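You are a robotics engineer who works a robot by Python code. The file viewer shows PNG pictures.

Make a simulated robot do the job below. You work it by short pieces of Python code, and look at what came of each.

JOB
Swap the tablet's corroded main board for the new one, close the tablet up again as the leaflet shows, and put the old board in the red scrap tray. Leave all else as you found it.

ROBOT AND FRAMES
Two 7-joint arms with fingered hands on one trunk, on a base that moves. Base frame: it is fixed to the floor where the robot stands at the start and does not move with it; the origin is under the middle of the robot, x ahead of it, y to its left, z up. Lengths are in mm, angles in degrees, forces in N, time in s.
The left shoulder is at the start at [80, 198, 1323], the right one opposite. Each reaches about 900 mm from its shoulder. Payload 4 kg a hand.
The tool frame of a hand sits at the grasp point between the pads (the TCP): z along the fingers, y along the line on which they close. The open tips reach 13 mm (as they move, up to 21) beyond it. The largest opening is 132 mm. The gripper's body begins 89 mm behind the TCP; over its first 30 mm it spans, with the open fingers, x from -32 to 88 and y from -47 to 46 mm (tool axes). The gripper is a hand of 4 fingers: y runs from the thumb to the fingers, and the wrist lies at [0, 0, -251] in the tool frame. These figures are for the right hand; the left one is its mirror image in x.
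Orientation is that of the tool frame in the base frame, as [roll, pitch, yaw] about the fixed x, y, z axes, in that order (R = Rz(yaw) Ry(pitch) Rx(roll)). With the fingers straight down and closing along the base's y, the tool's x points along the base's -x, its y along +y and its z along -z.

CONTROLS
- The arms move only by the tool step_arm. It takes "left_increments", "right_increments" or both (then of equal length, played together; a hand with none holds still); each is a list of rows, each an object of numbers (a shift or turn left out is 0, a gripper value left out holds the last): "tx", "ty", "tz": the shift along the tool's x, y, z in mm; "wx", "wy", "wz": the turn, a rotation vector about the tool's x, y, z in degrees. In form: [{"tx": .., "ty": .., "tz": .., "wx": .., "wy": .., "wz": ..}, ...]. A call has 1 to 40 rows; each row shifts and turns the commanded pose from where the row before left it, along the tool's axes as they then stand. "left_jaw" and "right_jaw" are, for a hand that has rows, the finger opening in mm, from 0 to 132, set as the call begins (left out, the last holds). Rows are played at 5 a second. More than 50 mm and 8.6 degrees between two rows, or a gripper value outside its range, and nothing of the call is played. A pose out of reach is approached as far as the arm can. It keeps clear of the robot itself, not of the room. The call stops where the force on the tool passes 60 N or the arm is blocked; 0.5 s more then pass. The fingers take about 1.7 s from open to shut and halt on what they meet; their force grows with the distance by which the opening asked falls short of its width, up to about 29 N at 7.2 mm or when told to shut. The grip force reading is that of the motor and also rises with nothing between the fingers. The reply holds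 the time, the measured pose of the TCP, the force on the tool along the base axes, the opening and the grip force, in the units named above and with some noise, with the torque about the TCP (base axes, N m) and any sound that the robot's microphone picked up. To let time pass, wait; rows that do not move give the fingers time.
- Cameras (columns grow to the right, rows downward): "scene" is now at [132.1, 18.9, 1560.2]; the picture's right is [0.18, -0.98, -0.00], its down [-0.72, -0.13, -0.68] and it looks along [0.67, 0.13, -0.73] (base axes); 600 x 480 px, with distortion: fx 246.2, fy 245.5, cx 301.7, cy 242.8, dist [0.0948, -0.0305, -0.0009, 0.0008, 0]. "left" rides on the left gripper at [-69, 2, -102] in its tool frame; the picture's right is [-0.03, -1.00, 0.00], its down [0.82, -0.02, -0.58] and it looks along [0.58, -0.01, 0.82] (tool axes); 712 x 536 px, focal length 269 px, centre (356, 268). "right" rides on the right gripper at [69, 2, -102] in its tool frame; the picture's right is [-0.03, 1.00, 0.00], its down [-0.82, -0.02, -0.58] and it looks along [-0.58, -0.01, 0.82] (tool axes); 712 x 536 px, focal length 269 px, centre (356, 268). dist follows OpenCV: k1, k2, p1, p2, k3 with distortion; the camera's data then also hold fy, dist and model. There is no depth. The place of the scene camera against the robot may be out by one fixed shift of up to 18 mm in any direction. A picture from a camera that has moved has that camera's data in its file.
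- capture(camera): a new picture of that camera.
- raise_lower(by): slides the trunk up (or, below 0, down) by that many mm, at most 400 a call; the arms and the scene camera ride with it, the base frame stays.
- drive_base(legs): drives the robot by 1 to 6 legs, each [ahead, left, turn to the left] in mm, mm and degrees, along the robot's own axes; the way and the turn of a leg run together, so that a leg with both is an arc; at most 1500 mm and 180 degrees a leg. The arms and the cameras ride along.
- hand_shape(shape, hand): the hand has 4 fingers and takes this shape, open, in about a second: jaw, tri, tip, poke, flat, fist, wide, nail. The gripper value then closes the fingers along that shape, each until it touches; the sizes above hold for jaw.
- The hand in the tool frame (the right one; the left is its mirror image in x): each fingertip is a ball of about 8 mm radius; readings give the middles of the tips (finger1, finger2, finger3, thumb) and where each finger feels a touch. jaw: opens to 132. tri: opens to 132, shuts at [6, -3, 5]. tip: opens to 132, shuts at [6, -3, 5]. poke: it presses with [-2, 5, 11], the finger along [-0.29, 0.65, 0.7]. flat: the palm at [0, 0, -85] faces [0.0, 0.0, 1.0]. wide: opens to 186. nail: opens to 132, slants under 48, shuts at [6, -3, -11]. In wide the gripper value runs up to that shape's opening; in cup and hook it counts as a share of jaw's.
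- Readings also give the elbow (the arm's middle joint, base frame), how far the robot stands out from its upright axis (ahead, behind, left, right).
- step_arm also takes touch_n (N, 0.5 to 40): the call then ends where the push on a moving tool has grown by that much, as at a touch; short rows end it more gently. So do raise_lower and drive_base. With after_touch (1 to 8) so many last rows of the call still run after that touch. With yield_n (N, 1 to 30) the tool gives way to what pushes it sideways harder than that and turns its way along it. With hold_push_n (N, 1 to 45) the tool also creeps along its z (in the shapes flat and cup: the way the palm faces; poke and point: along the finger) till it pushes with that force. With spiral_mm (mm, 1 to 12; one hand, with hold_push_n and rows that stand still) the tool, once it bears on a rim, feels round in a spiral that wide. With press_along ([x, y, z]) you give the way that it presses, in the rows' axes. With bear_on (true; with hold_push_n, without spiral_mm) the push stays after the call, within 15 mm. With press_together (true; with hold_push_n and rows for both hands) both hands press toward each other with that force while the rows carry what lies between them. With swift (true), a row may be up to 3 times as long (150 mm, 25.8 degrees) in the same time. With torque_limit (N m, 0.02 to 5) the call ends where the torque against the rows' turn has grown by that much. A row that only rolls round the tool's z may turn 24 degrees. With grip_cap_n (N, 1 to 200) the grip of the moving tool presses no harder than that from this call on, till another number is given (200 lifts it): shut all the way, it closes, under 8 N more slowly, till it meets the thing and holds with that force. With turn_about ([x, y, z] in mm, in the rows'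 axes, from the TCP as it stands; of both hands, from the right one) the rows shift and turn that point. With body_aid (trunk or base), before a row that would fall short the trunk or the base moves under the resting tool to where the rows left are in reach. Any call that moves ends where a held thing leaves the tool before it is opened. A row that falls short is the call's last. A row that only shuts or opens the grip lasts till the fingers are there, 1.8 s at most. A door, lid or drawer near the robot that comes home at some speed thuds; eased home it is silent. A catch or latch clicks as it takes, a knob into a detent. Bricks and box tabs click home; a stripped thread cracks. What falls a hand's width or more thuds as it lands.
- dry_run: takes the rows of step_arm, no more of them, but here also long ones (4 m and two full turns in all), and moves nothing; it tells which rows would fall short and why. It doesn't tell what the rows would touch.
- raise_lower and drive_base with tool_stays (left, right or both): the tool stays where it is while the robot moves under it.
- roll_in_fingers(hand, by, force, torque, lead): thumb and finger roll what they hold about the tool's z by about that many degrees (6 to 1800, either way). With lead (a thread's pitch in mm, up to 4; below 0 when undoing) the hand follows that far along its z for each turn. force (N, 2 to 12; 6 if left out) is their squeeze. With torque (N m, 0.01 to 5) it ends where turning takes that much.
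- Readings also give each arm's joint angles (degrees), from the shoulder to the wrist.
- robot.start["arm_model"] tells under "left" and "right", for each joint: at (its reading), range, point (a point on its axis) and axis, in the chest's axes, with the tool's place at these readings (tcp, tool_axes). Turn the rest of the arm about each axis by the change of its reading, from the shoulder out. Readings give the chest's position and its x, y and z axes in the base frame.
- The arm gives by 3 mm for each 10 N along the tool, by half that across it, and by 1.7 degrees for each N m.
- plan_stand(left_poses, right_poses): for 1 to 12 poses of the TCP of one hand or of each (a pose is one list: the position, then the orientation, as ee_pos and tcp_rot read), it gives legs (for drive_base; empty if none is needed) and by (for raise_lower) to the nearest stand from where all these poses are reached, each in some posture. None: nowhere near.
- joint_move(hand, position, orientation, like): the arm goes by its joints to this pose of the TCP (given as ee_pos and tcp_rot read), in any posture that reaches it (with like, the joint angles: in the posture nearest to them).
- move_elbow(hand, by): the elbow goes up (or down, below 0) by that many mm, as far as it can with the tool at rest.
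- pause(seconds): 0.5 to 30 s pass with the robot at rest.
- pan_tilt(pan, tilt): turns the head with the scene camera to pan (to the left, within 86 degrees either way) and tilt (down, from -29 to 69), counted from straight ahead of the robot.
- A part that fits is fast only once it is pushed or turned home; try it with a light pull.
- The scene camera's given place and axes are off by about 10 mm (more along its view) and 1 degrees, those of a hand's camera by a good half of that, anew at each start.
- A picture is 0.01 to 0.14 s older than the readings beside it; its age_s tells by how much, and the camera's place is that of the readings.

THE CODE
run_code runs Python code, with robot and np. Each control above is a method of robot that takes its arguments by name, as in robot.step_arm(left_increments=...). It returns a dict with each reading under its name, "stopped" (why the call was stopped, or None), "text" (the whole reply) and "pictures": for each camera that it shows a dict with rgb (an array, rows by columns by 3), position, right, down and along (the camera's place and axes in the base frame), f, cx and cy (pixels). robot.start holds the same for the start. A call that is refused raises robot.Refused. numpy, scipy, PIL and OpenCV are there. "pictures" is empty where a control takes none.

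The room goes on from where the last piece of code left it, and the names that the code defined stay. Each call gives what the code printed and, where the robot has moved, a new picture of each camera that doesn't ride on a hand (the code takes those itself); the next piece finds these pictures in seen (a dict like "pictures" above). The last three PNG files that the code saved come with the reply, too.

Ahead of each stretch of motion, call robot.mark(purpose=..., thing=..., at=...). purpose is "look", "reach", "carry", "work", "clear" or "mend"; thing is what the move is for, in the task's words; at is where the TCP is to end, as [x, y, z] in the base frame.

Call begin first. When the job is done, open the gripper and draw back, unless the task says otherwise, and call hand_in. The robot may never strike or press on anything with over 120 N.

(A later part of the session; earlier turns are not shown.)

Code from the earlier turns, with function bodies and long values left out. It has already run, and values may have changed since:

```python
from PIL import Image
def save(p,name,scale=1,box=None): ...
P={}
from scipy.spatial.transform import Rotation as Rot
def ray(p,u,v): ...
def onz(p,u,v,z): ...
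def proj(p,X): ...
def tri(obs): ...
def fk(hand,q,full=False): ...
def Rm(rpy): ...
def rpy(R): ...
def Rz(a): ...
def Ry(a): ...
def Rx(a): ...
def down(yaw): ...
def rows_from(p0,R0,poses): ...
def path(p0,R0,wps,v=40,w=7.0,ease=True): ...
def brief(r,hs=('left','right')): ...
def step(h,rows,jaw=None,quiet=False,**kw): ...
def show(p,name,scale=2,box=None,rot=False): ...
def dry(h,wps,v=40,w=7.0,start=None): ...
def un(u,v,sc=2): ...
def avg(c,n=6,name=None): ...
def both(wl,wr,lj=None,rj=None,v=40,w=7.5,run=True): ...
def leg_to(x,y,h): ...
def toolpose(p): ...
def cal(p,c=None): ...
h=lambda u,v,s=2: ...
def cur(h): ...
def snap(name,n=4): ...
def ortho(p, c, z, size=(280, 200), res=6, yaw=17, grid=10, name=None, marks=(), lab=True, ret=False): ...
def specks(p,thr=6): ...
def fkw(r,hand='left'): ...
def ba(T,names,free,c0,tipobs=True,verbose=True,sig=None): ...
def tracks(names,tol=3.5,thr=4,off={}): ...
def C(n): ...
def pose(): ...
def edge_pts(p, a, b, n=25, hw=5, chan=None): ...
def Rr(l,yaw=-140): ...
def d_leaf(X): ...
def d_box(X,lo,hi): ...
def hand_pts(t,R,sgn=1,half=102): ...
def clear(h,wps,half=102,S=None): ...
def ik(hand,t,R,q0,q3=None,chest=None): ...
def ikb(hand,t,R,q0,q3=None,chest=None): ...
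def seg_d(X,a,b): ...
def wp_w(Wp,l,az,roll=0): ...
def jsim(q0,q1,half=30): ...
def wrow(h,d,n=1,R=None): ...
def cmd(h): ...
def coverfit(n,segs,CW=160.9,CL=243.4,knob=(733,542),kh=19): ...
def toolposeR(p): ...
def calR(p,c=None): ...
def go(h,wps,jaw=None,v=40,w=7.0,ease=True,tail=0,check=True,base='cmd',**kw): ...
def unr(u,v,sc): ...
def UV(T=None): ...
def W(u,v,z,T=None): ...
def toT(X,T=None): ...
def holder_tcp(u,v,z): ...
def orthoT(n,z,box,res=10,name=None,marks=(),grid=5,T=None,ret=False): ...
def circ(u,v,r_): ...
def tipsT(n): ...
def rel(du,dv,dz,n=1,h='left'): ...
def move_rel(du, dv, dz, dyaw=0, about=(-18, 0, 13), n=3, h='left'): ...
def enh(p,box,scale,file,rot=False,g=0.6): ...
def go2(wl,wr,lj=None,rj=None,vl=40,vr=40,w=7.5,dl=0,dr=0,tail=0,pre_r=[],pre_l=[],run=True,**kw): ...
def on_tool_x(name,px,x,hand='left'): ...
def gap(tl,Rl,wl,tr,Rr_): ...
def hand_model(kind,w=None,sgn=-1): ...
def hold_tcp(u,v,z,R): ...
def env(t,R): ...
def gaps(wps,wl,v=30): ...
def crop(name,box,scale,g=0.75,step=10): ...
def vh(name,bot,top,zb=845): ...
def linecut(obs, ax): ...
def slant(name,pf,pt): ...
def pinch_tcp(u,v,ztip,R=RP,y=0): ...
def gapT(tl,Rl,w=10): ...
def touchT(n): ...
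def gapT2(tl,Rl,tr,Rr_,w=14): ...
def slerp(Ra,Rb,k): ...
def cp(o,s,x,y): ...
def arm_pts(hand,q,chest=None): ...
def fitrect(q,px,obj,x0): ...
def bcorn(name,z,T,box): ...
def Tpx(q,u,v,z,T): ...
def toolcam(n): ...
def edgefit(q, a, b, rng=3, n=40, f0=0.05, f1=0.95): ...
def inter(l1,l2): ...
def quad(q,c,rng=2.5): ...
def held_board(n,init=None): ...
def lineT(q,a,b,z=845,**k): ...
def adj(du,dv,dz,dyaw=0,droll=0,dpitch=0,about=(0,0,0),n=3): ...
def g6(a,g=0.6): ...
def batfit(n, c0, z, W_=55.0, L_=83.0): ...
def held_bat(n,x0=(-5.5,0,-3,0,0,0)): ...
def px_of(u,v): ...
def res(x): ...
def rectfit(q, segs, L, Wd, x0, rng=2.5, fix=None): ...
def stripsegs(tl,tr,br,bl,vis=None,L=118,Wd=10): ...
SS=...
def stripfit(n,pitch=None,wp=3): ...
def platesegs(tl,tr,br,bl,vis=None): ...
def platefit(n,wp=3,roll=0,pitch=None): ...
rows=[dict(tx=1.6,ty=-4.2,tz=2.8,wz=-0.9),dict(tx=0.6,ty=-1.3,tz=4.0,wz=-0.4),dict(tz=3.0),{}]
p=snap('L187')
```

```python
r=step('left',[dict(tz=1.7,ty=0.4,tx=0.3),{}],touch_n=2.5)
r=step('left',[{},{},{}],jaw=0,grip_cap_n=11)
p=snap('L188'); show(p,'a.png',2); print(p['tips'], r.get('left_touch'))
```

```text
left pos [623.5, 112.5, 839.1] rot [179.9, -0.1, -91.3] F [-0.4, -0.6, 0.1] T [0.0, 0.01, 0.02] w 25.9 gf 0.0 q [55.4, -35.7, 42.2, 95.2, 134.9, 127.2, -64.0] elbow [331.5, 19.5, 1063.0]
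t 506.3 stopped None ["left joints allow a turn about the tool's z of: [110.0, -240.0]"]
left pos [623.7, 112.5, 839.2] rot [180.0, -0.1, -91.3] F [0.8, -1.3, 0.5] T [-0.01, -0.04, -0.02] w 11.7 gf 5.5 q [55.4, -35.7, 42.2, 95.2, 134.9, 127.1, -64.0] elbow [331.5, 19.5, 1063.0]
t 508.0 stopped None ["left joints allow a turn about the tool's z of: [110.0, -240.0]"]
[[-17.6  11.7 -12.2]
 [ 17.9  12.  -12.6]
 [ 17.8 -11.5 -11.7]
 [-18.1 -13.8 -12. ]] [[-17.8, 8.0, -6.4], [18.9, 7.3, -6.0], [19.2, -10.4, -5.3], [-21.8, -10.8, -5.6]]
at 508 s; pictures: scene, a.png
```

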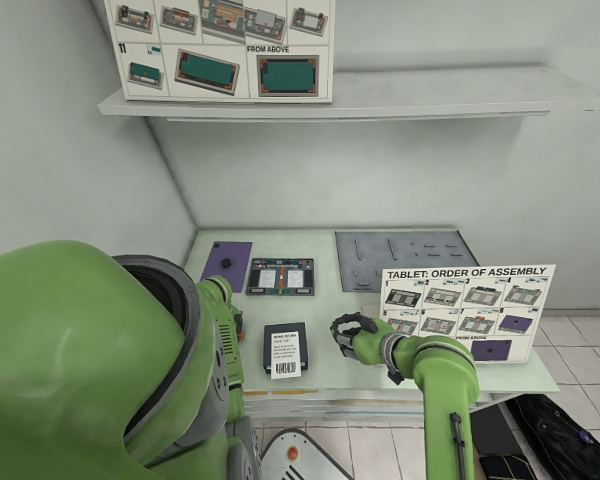

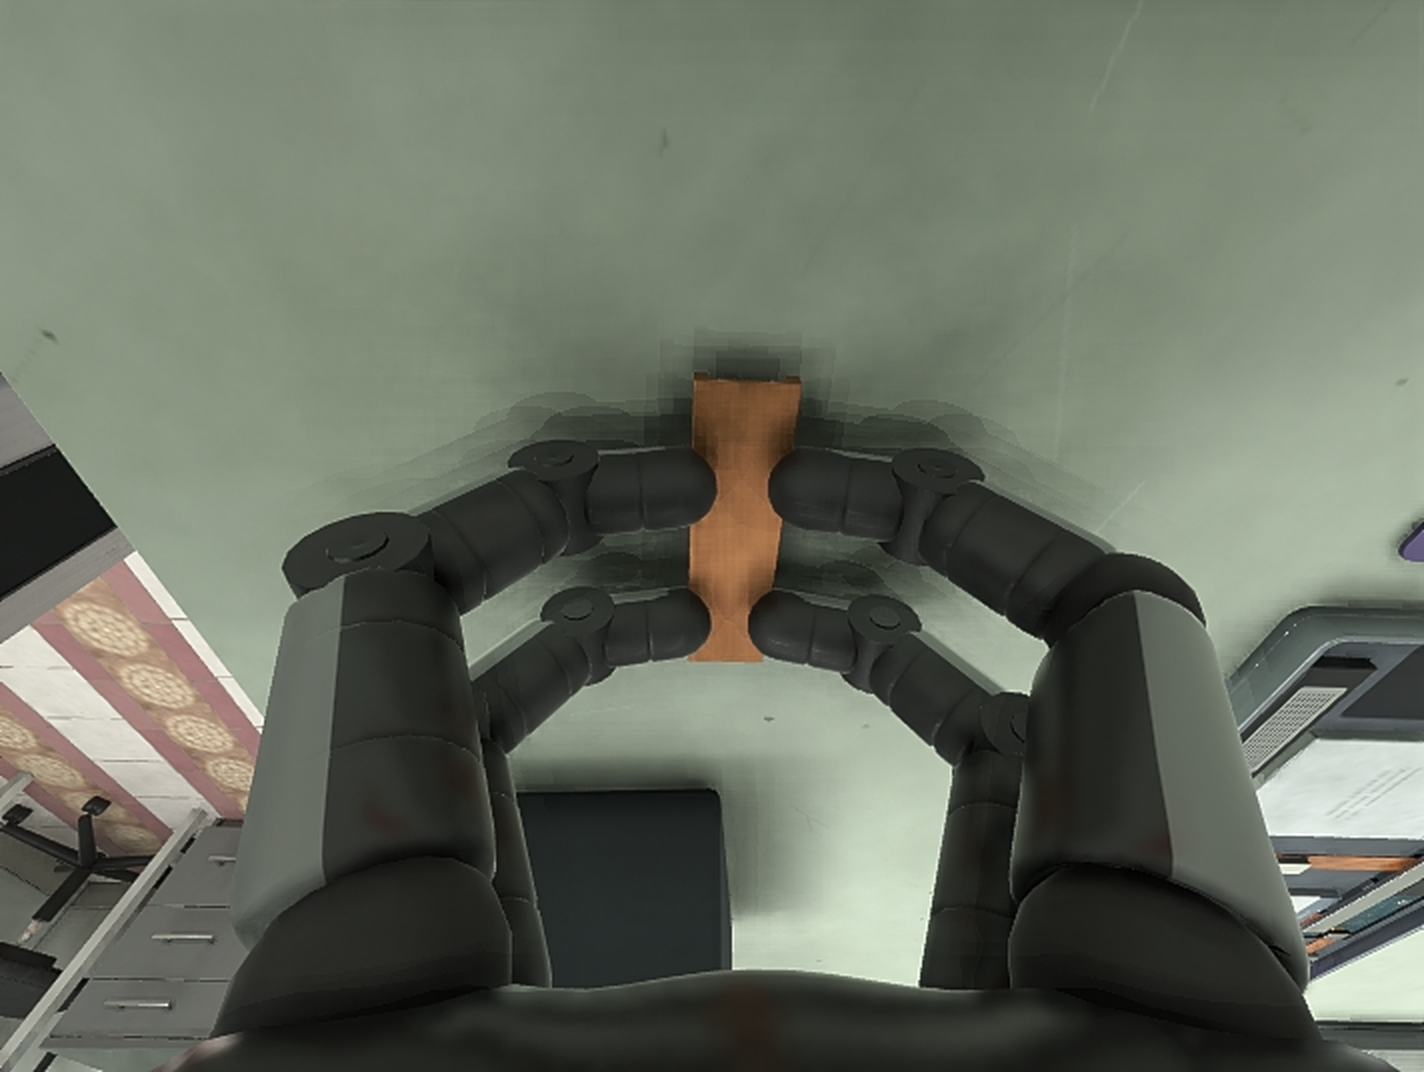

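```python
p=snap('L189',8)
Image.fromarray(np.hstack([crop('L189',(325,180,425,345),7,0.5),crop('L45',(325,180,425,345),7,0.5)])).save('a.png')
SS['L189']=platesegs((694,380),(800,383),(762,661),(688,660),[(0,.2),(.52,.72)])
platefit('L189'); platefit('L189',wp=0)
r=robot.capture(camera='left'); print(r['text'])
```

```text
L189 tool [626.26 113.07 838.21] [179.99  -0.   -91.35] plate in tool [ 0.62 -1.   -4.37 -0.84  1.    0.81] 0.25 world [627.25 112.43 842.57] T [-138.7  -221.47  842.57]
L189 tool [626.26 113.07 838.21] [179.99  -0.   -91.35] plate in tool [ 0.69 -1.01 -4.23 -0.83  1.13  0.82] 0.25 world [627.26 112.36 842.44] T [-138.63 -221.46  842.44]
taken
at 508 s; pictures: a.png
```

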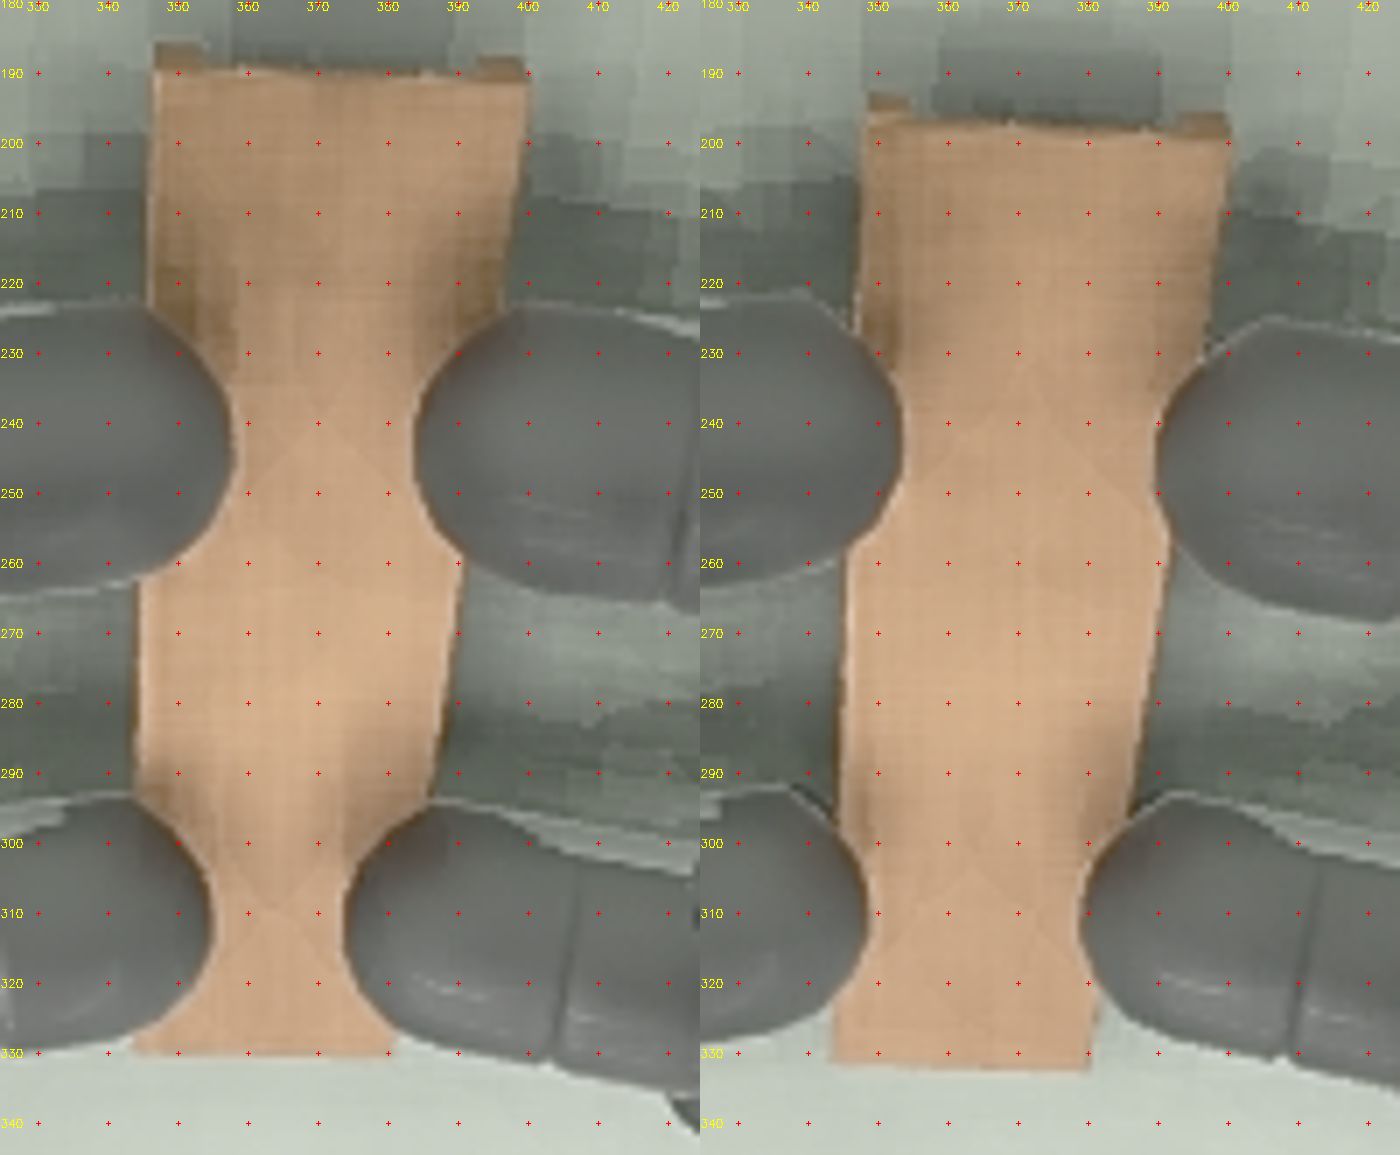

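```python
tgt=W(-2.6,63.7,852)
robot.mark(purpose='carry',thing='copper plate',at=W(-2.6,63.7,845).round(0).tolist())
r=step('left',wrow('left',[0,0,4])+wrow('left',[0,0,8]))
tp=np.array(r['left_fingertips']); print(tp, r.get('left_touch'))
tc=r.get('left_touch')
if np.abs(tp[:,1]).min()>9 and tc and all(t is not None for t in tc):
    Rt=Rm([-178,0,-91.4]); p0=cmd('left')
    wps=[(p0+np.array([10,-3,20.]),Rm([180,0,-91.4])),(tgt+np.array([-15,5,19.]),Rt),(tgt,Rt)]
    r=go('left',wps,v=26,tail=2)
p=snap('L190'); show(p,'a.png',2); print(p['tips'], r.get('left_touch'))
```

```text
left pos [623.2, 111.8, 852.8] rot [180.0, -0.1, -91.2] F [0.0, -0.4, -0.1] T [0.01, 0.01, 0.02] w 2.3 gf 11.1 q [55.7, -36.8, 44.4, 95.9, 133.0, 130.1, -66.1] elbow [332.3, 19.3, 1066.7]
t 508.9 stopped None ["left joints allow a turn about the tool's z of: [110.0, -240.0]"]
[[-18.5   5.1 -12.9]
 [ 18.    6.4 -12.2]
 [ 18.6  -6.1 -11.3]
 [-17.6  -8.4 -13. ]] [[-17.6, 2.4, -7.6], [17.8, 3.8, -8.0], [18.4, -2.6, -7.4], [-15.5, -5.6, -7.2]]
[[-18.5   5.1 -12.9]
 [ 18.    6.4 -12.2]
 [ 18.6  -6.1 -11.3]
 [-17.6  -8.4 -13. ]] [[-17.6, 2.4, -7.6], [17.8, 3.8, -8.0], [18.4, -2.6, -7.4], [-15.5, -5.6, -7.2]]
at 509 s; pictures: scene, a.png
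```

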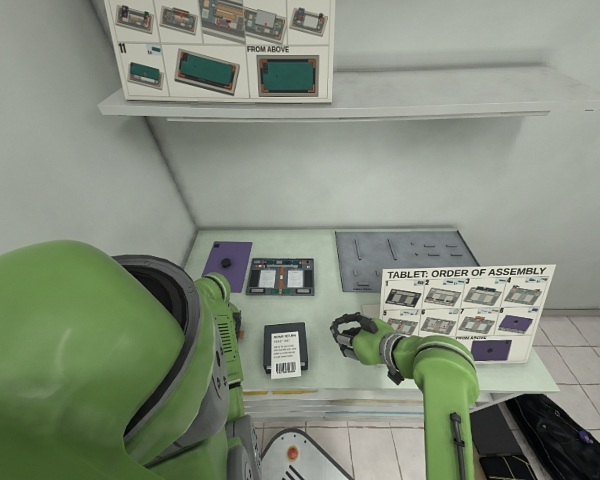

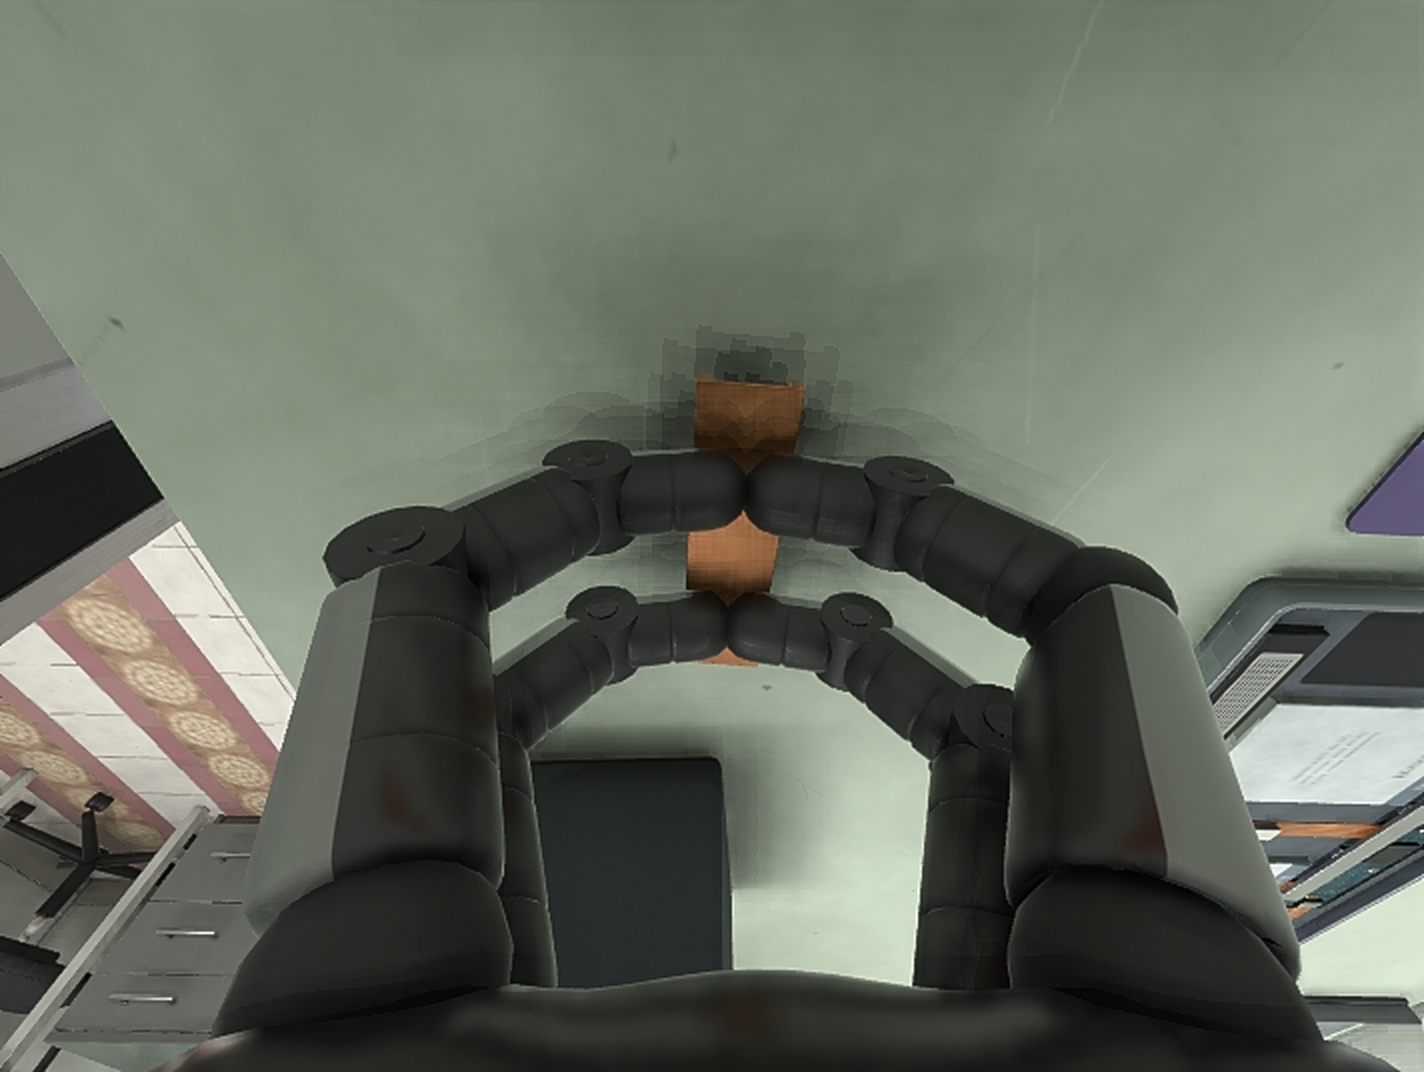

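```python
p=snap('L191',8)
Image.fromarray(crop('L191',(325,180,425,345),8,0.5)).save('a.png')
```

```text
at 509 s; pictures: a.png
```

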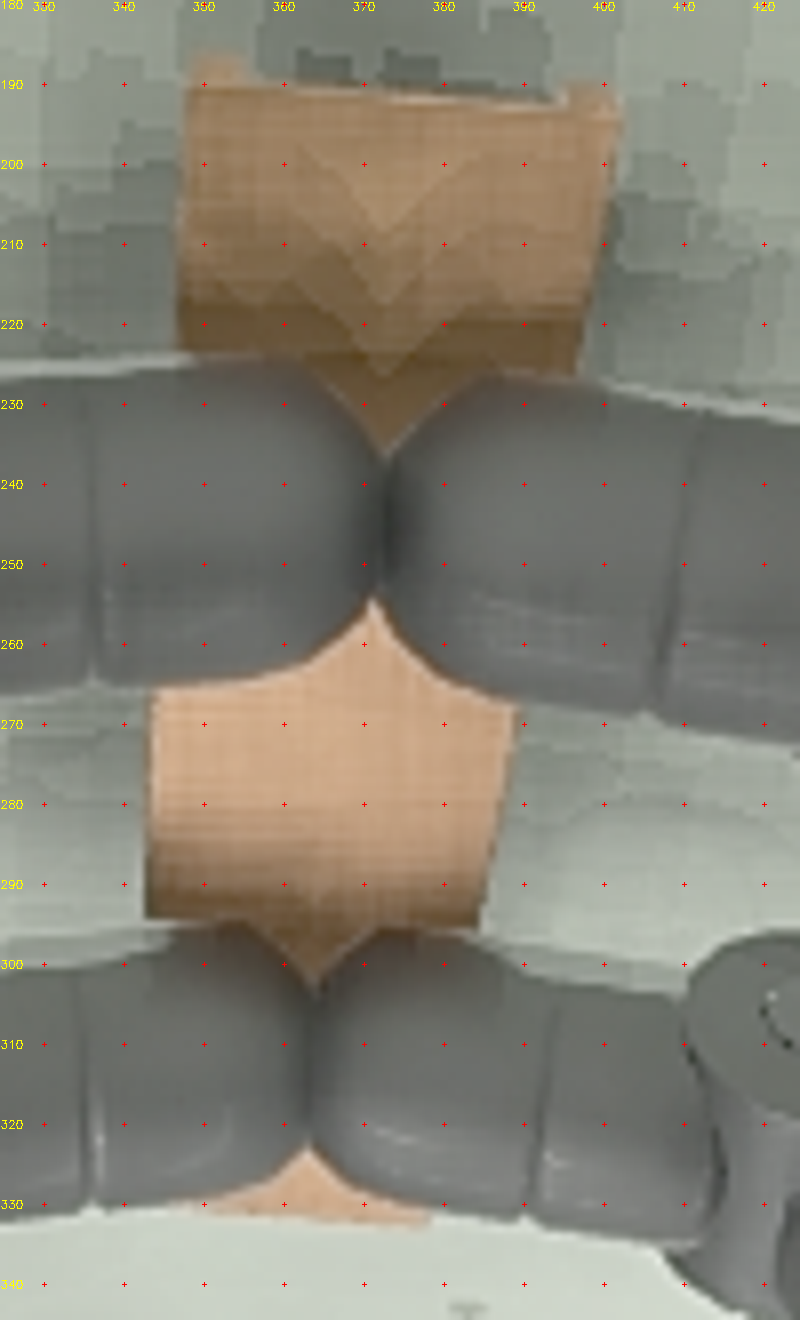

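```python
D=lambda u,v:(2*u+0.5,2*v+0.5)
SS['L191']=[(D(357,190.5),D(393,192.5),0,-37.5),(D(352,331),D(377,332.3),0,37.5),(D(347.5,193),D(346.5,221),1,10),(D(343.5,268),D(342.5,292),1,10),(D(402,195),D(396.7,224),1,-10),(D(389,270),D(384.7,293),1,-10)]
x=platefit('L191'); platefit('L191',wp=0)
Rt=Rm([180,0,-92.2+x[5]]); tgt=W(-2,64.7,0)-Rt@np.array([x[0],x[1],0]); tgt[2]=851.5
print(tgt,toT(tgt))
p0=cmd('left')
wps=[(p0+np.array([12,-4,14.]),Rt),(tgt+np.array([-18,7,14.]),Rt),(tgt,Rt)]
r=go('left',wps,v=24,tail=2)
p=snap('L192'); show(p,'a.png',2); print(p['tips'], r.get('left_touch'))
```

```text
L191 tool [624.69 113.03 851.9 ] [179.96  -0.09 -91.26] plate in tool [ 0.5  -0.53 -5.48  0.37  0.92  2.6 ] 0.22 world [625.22 112.52 857.38] T [-138.71 -223.51  857.38]
L191 tool [624.69 113.03 851.9 ] [179.96  -0.09 -91.26] plate in tool [ 0.61 -0.55 -5.25  0.37  1.14  2.62] 0.19 world [625.23 112.41 857.16] T [-138.6  -223.49  857.16]
[907.3 -34.9 851.5] [ -2.48  64.15 851.5 ]
left pos [908.4, -33.3, 851.8] rot [-179.8, 0.2, -89.2] F [0.9, -0.8, 0.3] T [0.03, 0.0, 0.01] w 0.0 gf 11.3 q [30.8, 29.5, 17.2, 45.5, 143.1, 112.3, -29.0] elbow [601.6, 4.2, 1128.3]
t 513.0 stopped None ["left joints allow a turn about the tool's z of: [150.0, -200.0]"]
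[[-17.7   4.  -11.6]
 [ 18.4   6.4 -10.9]
 [ 17.4  -6.7 -11. ]
 [-17.4  -6.7 -11.9]] None
at 513 s; pictures: scene, a.png
```

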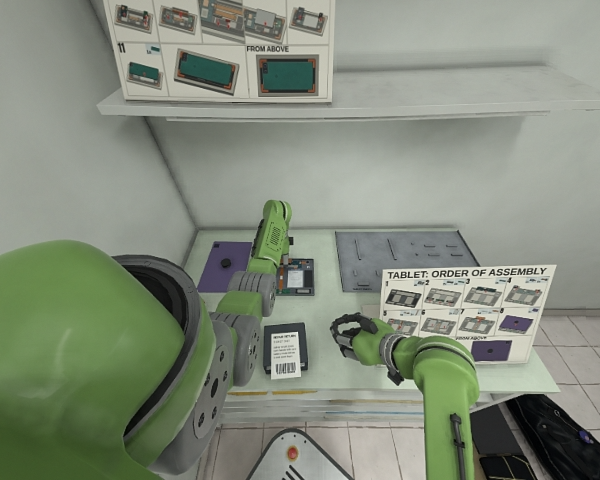

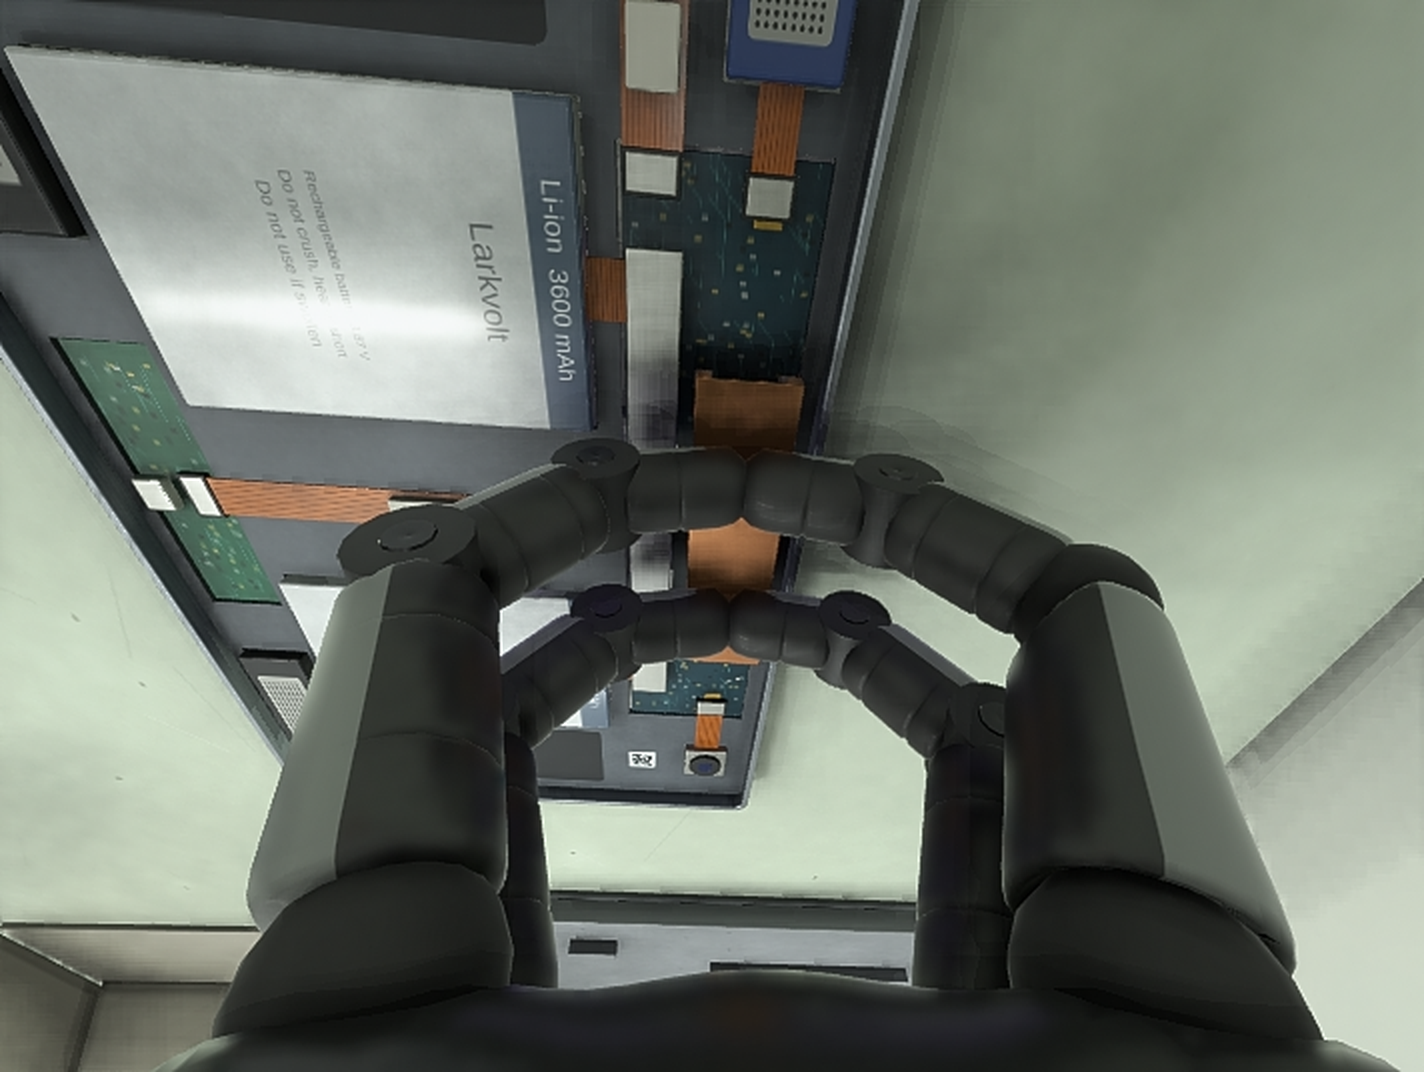

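```python
SS['L192']=SS['L191']; x=platefit('L192')
SS['L192s']=[((627,249),(682,251),0,-59),((634,691),(665,692),0,59),((627,255),(628,430),1,5),((682,255),(679,400),1,-5),((633,670),(634,688),1,5),((666,670),(665,688),1,-5)]
t,R=toolpose(P['L192'])
def stripw(n,segs):
    xs,er=rectfit(C(n),segs,118,10,[889,-35,847,180,0,-92],fix=lambda y:[3*(y[3]-180),3*(y[4]-1.4)]); return xs,er
xs,er=stripw('L192',SS['L192s']); print(xs,er,toT(xs[:3]))
print('plate yaw world',Rot.from_matrix(R@Rm(x[3:6])).as_euler('xyz',degrees=True))
b=orthoT('L192',847,(-90,110,25,85),7); c=orthoT('L185',847,(-90,110,25,85),7); d=orthoT('L18',847,(-90,110,25,85),7)
Image.fromarray(np.vstack([g6(b,.7),g6(c,.8),g6(d,.8)])).save('a.png')
for k in ['L19','L20','L21','L22','L23','L24','L25','L26','L27','L28','L29','L30']:
    if k in P:
        t_,R_=toolpose(P[k]); print(k,toT(t_).round(0),Rot.from_matrix(R_).as_euler('xyz',degrees=True).round(0),end=' | ')
```

```text
L192 tool [908.64 -32.36 850.62] [-179.89    0.23  -89.38] plate in tool [ 0.49 -0.75 -4.64  0.27  1.23  2.06] 0.24 world [909.39 -32.86 855.26] T [ -4.6   66.16 855.26]
[890.35 -34.04 849.25 180.     1.39 -92.27] 0.32614053190046643 [ -2.68  47.18 849.25]
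plate yaw world [-179.63   -0.99  -91.44]
L19 [ -1.  81. 885.] [-180.    0.   -3.] | L20 [  0.  81. 884.] [-180.    0.   -3.] | L21 [  1.  78. 885.] [-180.    0.   -3.] | L22 [  0.  82. 859.] [-180.    0.   -3.] | L24 [  0.  81. 865.] [-180.    0.   -2.] | L25 [ -0.  82. 862.] [-180.    0.   -2.] | L26 [  9.  82. 865.] [-180.    0.    1.] | L27 [  9.  80. 863.] [180.  -0.   1.] | L28 [  9.  80. 863.] [180.  -0.   1.] | L29 [ 10.  81. 855.] [180.  -0.   1.] | L30 [ 10.  82. 852.] [180.  -0.   1.] |
at 513 s; pictures: a.png
```

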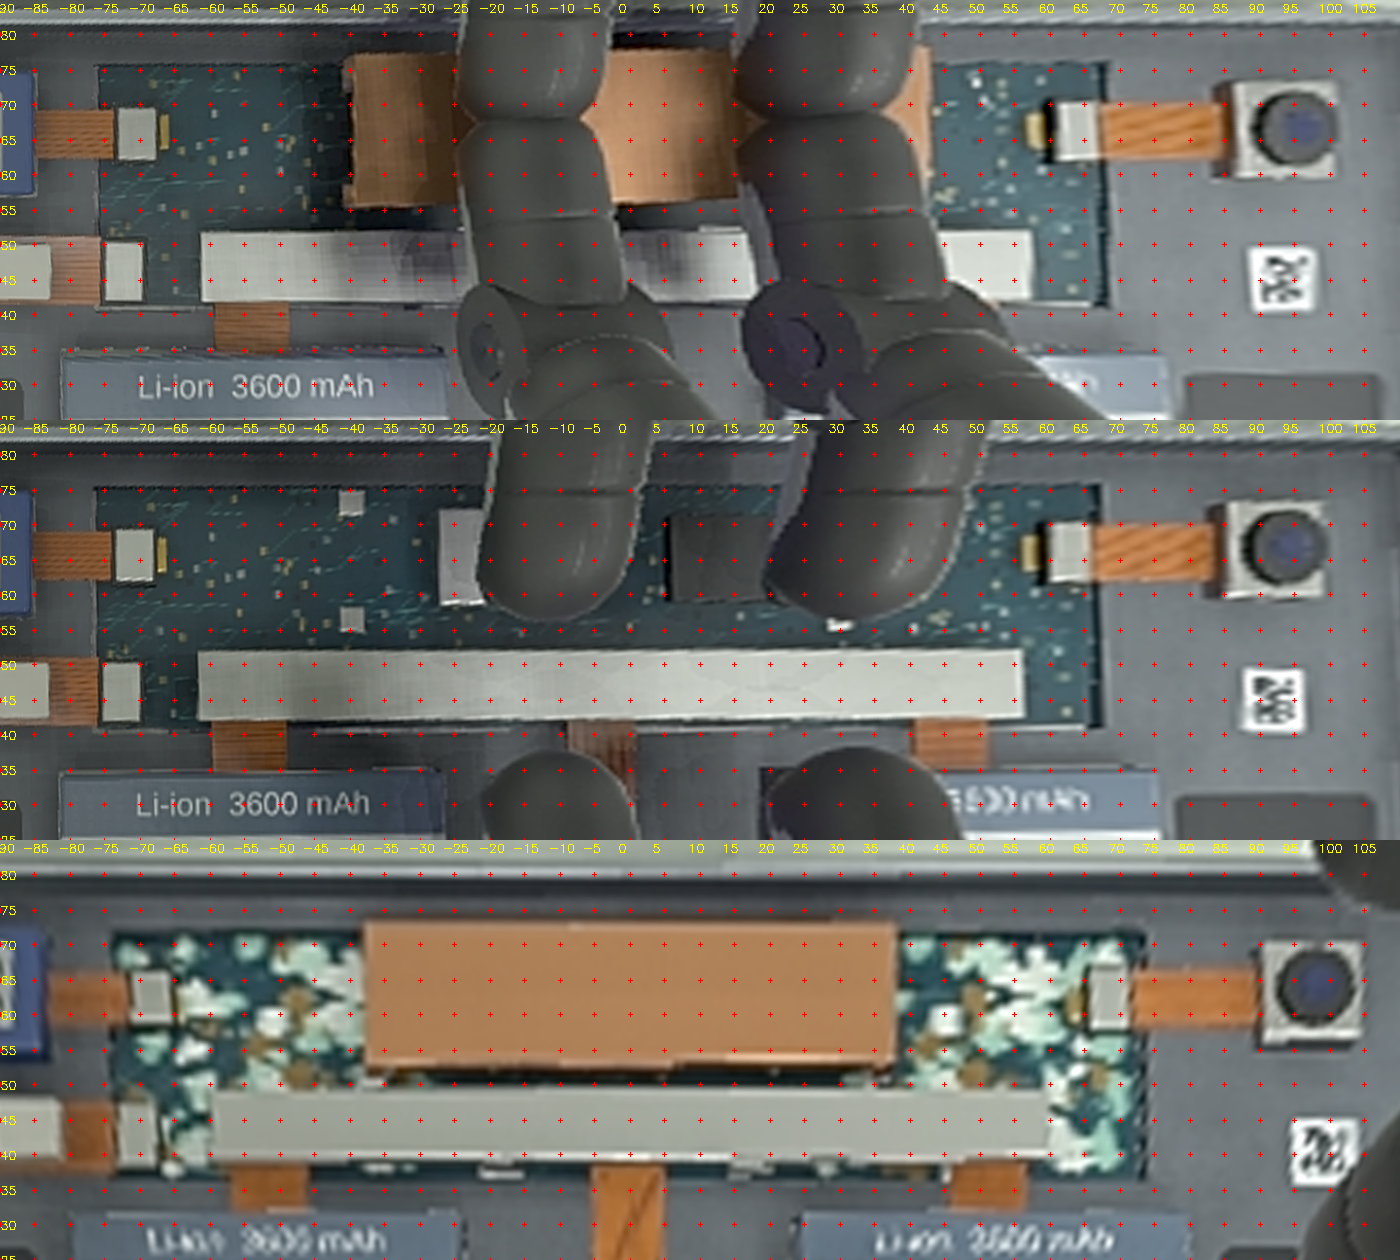

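```python
r=step('left',adj(2.1,-1.3,-4.2,dyaw=-0.8,n=2)+[{}],touch_n=2.0)
p=snap('L193'); print(p['tips'], r.get('left_touch'))
SS['L193']=SS['L191']; x=platefit('L193')
t,R=toolpose(P['L193']); print('plate yaw world',Rot.from_matrix(R@Rm(x[3:6])).as_euler('xyz',degrees=True))
b=orthoT('L193',848,(-90,110,25,85),7); c=orthoT('L185',848,(-90,110,25,85),7)
Image.fromarray(np.vstack([g6(b,.7),g6(c,.8)])).save('a.png'); Image.fromarray(crop('L193',(295,110,425,220),9,0.5)).save('b.png')
```

```text
left pos [906.6, -34.4, 847.3] rot [180.0, 0.2, -90.0] F [-0.8, 0.5, 0.0] T [-0.01, -0.01, 0.02] w 0.0 gf 11.0 q [30.6, 29.2, 17.0, 45.5, 143.3, 111.9, -29.3] elbow [600.3, 6.0, 1127.9]
t 514.4 stopped None ["left joints allow a turn about the tool's z of: [150.0, -200.0]"]
[[-17.7   4.  -11.6]
 [ 18.4   6.4 -10.9]
 [ 17.4  -6.7 -11. ]
 [-17.4  -6.7 -11.9]] None
L193 tool [906.26 -34.03 846.62] [179.99   0.15 -90.02] plate in tool [ 0.47 -0.75 -4.7   0.26  1.15  2.05] 0.19 world [907.01 -34.51 851.31] T [ -2.86  63.84 851.31]
plate yaw world [-179.76   -0.99  -92.07]
at 514 s; pictures: scene, a.png, b.png
```

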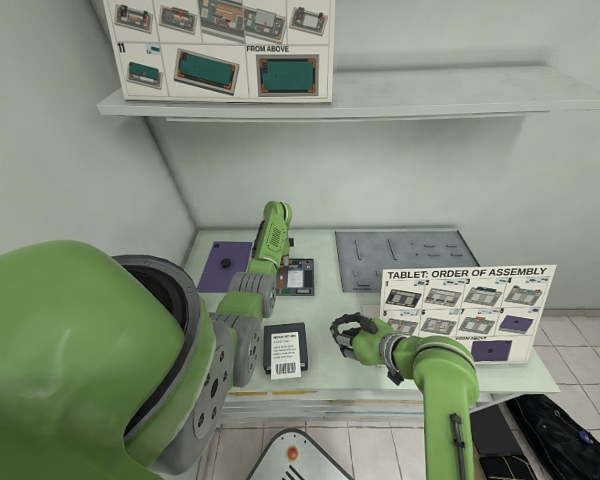

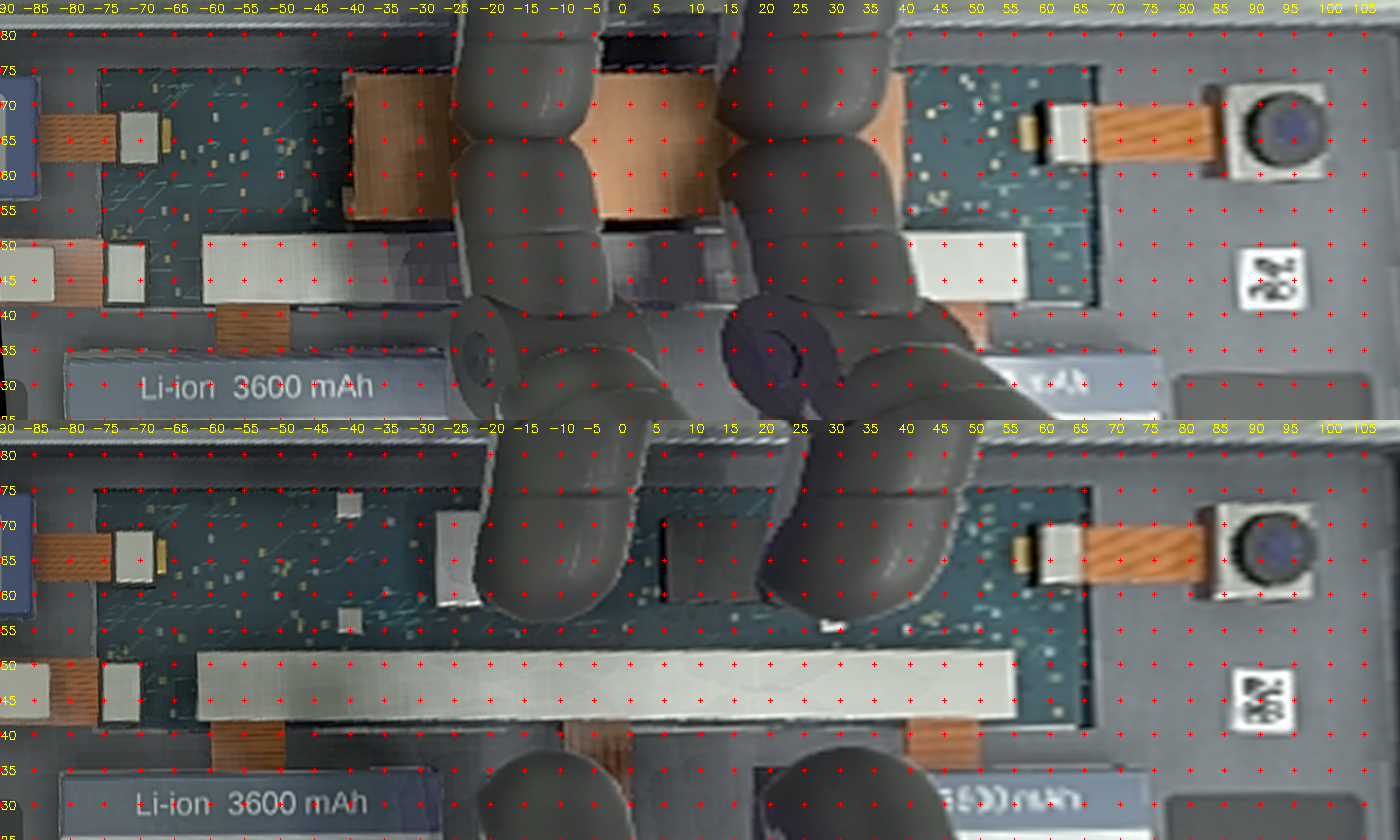

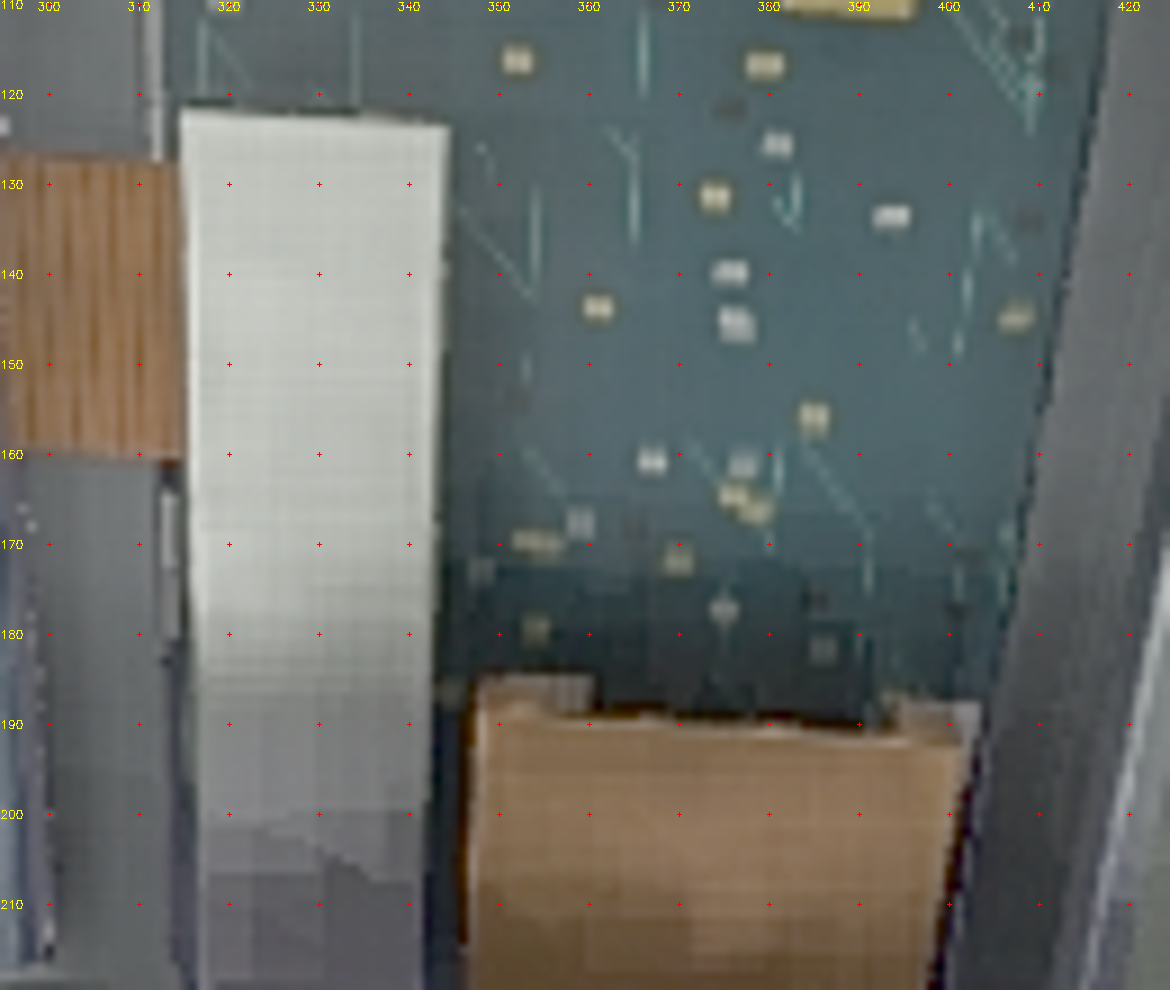

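```python
r=step('left',rel(0.4,1.0,-1.0)+rel(0,0,-4.5,3),touch_n=1.8)
p=snap('L194'); print(p['tips'], r.get('left_touch'))
SS['L194']=SS['L191']; x=platefit('L194')
t,R=toolpose(P['L194']); print('plate yaw world',Rot.from_matrix(R@Rm(x[3:6])).as_euler('xyz',degrees=True))
b=orthoT('L194',848,(-90,110,25,85),7); c=orthoT('L185',848,(-90,110,25,85),7)
Image.fromarray(np.vstack([g6(b,.7),g6(c,.8)])).save('a.png'); Image.fromarray(crop('L194',(295,110,425,220),9,0.5)).save('b.png')
```

```text
left pos [907.6, -34.7, 843.0] rot [180.0, 0.2, -90.0] F [-0.4, 0.0, 1.4] T [0.0, -0.04, 0.01] w 0.0 gf 10.9 q [30.6, 29.7, 16.3, 45.0, 143.9, 110.8, -28.7] elbow [599.9, 4.1, 1126.3]
t 515.9 stopped stopped in row 4 (left hand): the force on the tool changed by as much as was asked; the commanded pose now lies on the row's line, as far along as the tool got ["left joints allow a turn about the tool's z of: [150.0, -200.0]", "stopped in row 4 (left hand): the force on the tool changed by as much as was asked; the commanded pose now lies on the row's line, as far along as the tool got"]
[[-17.7   4.  -11.6]
 [ 18.4   6.4 -10.9]
 [ 17.4  -6.7 -11. ]
 [-17.4  -6.7 -11.9]] None
L194 tool [907.56 -34.28 843.35] [179.99   0.13 -90.1 ] plate in tool [ 0.51 -0.71 -4.66  0.35  1.12  2.18] 0.18 world [908.27 -34.8  848.01] T [ -2.62  65.11 848.01]
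plate yaw world [-179.66   -0.99  -92.28]
at 516 s; pictures: scene, a.png, b.png
```

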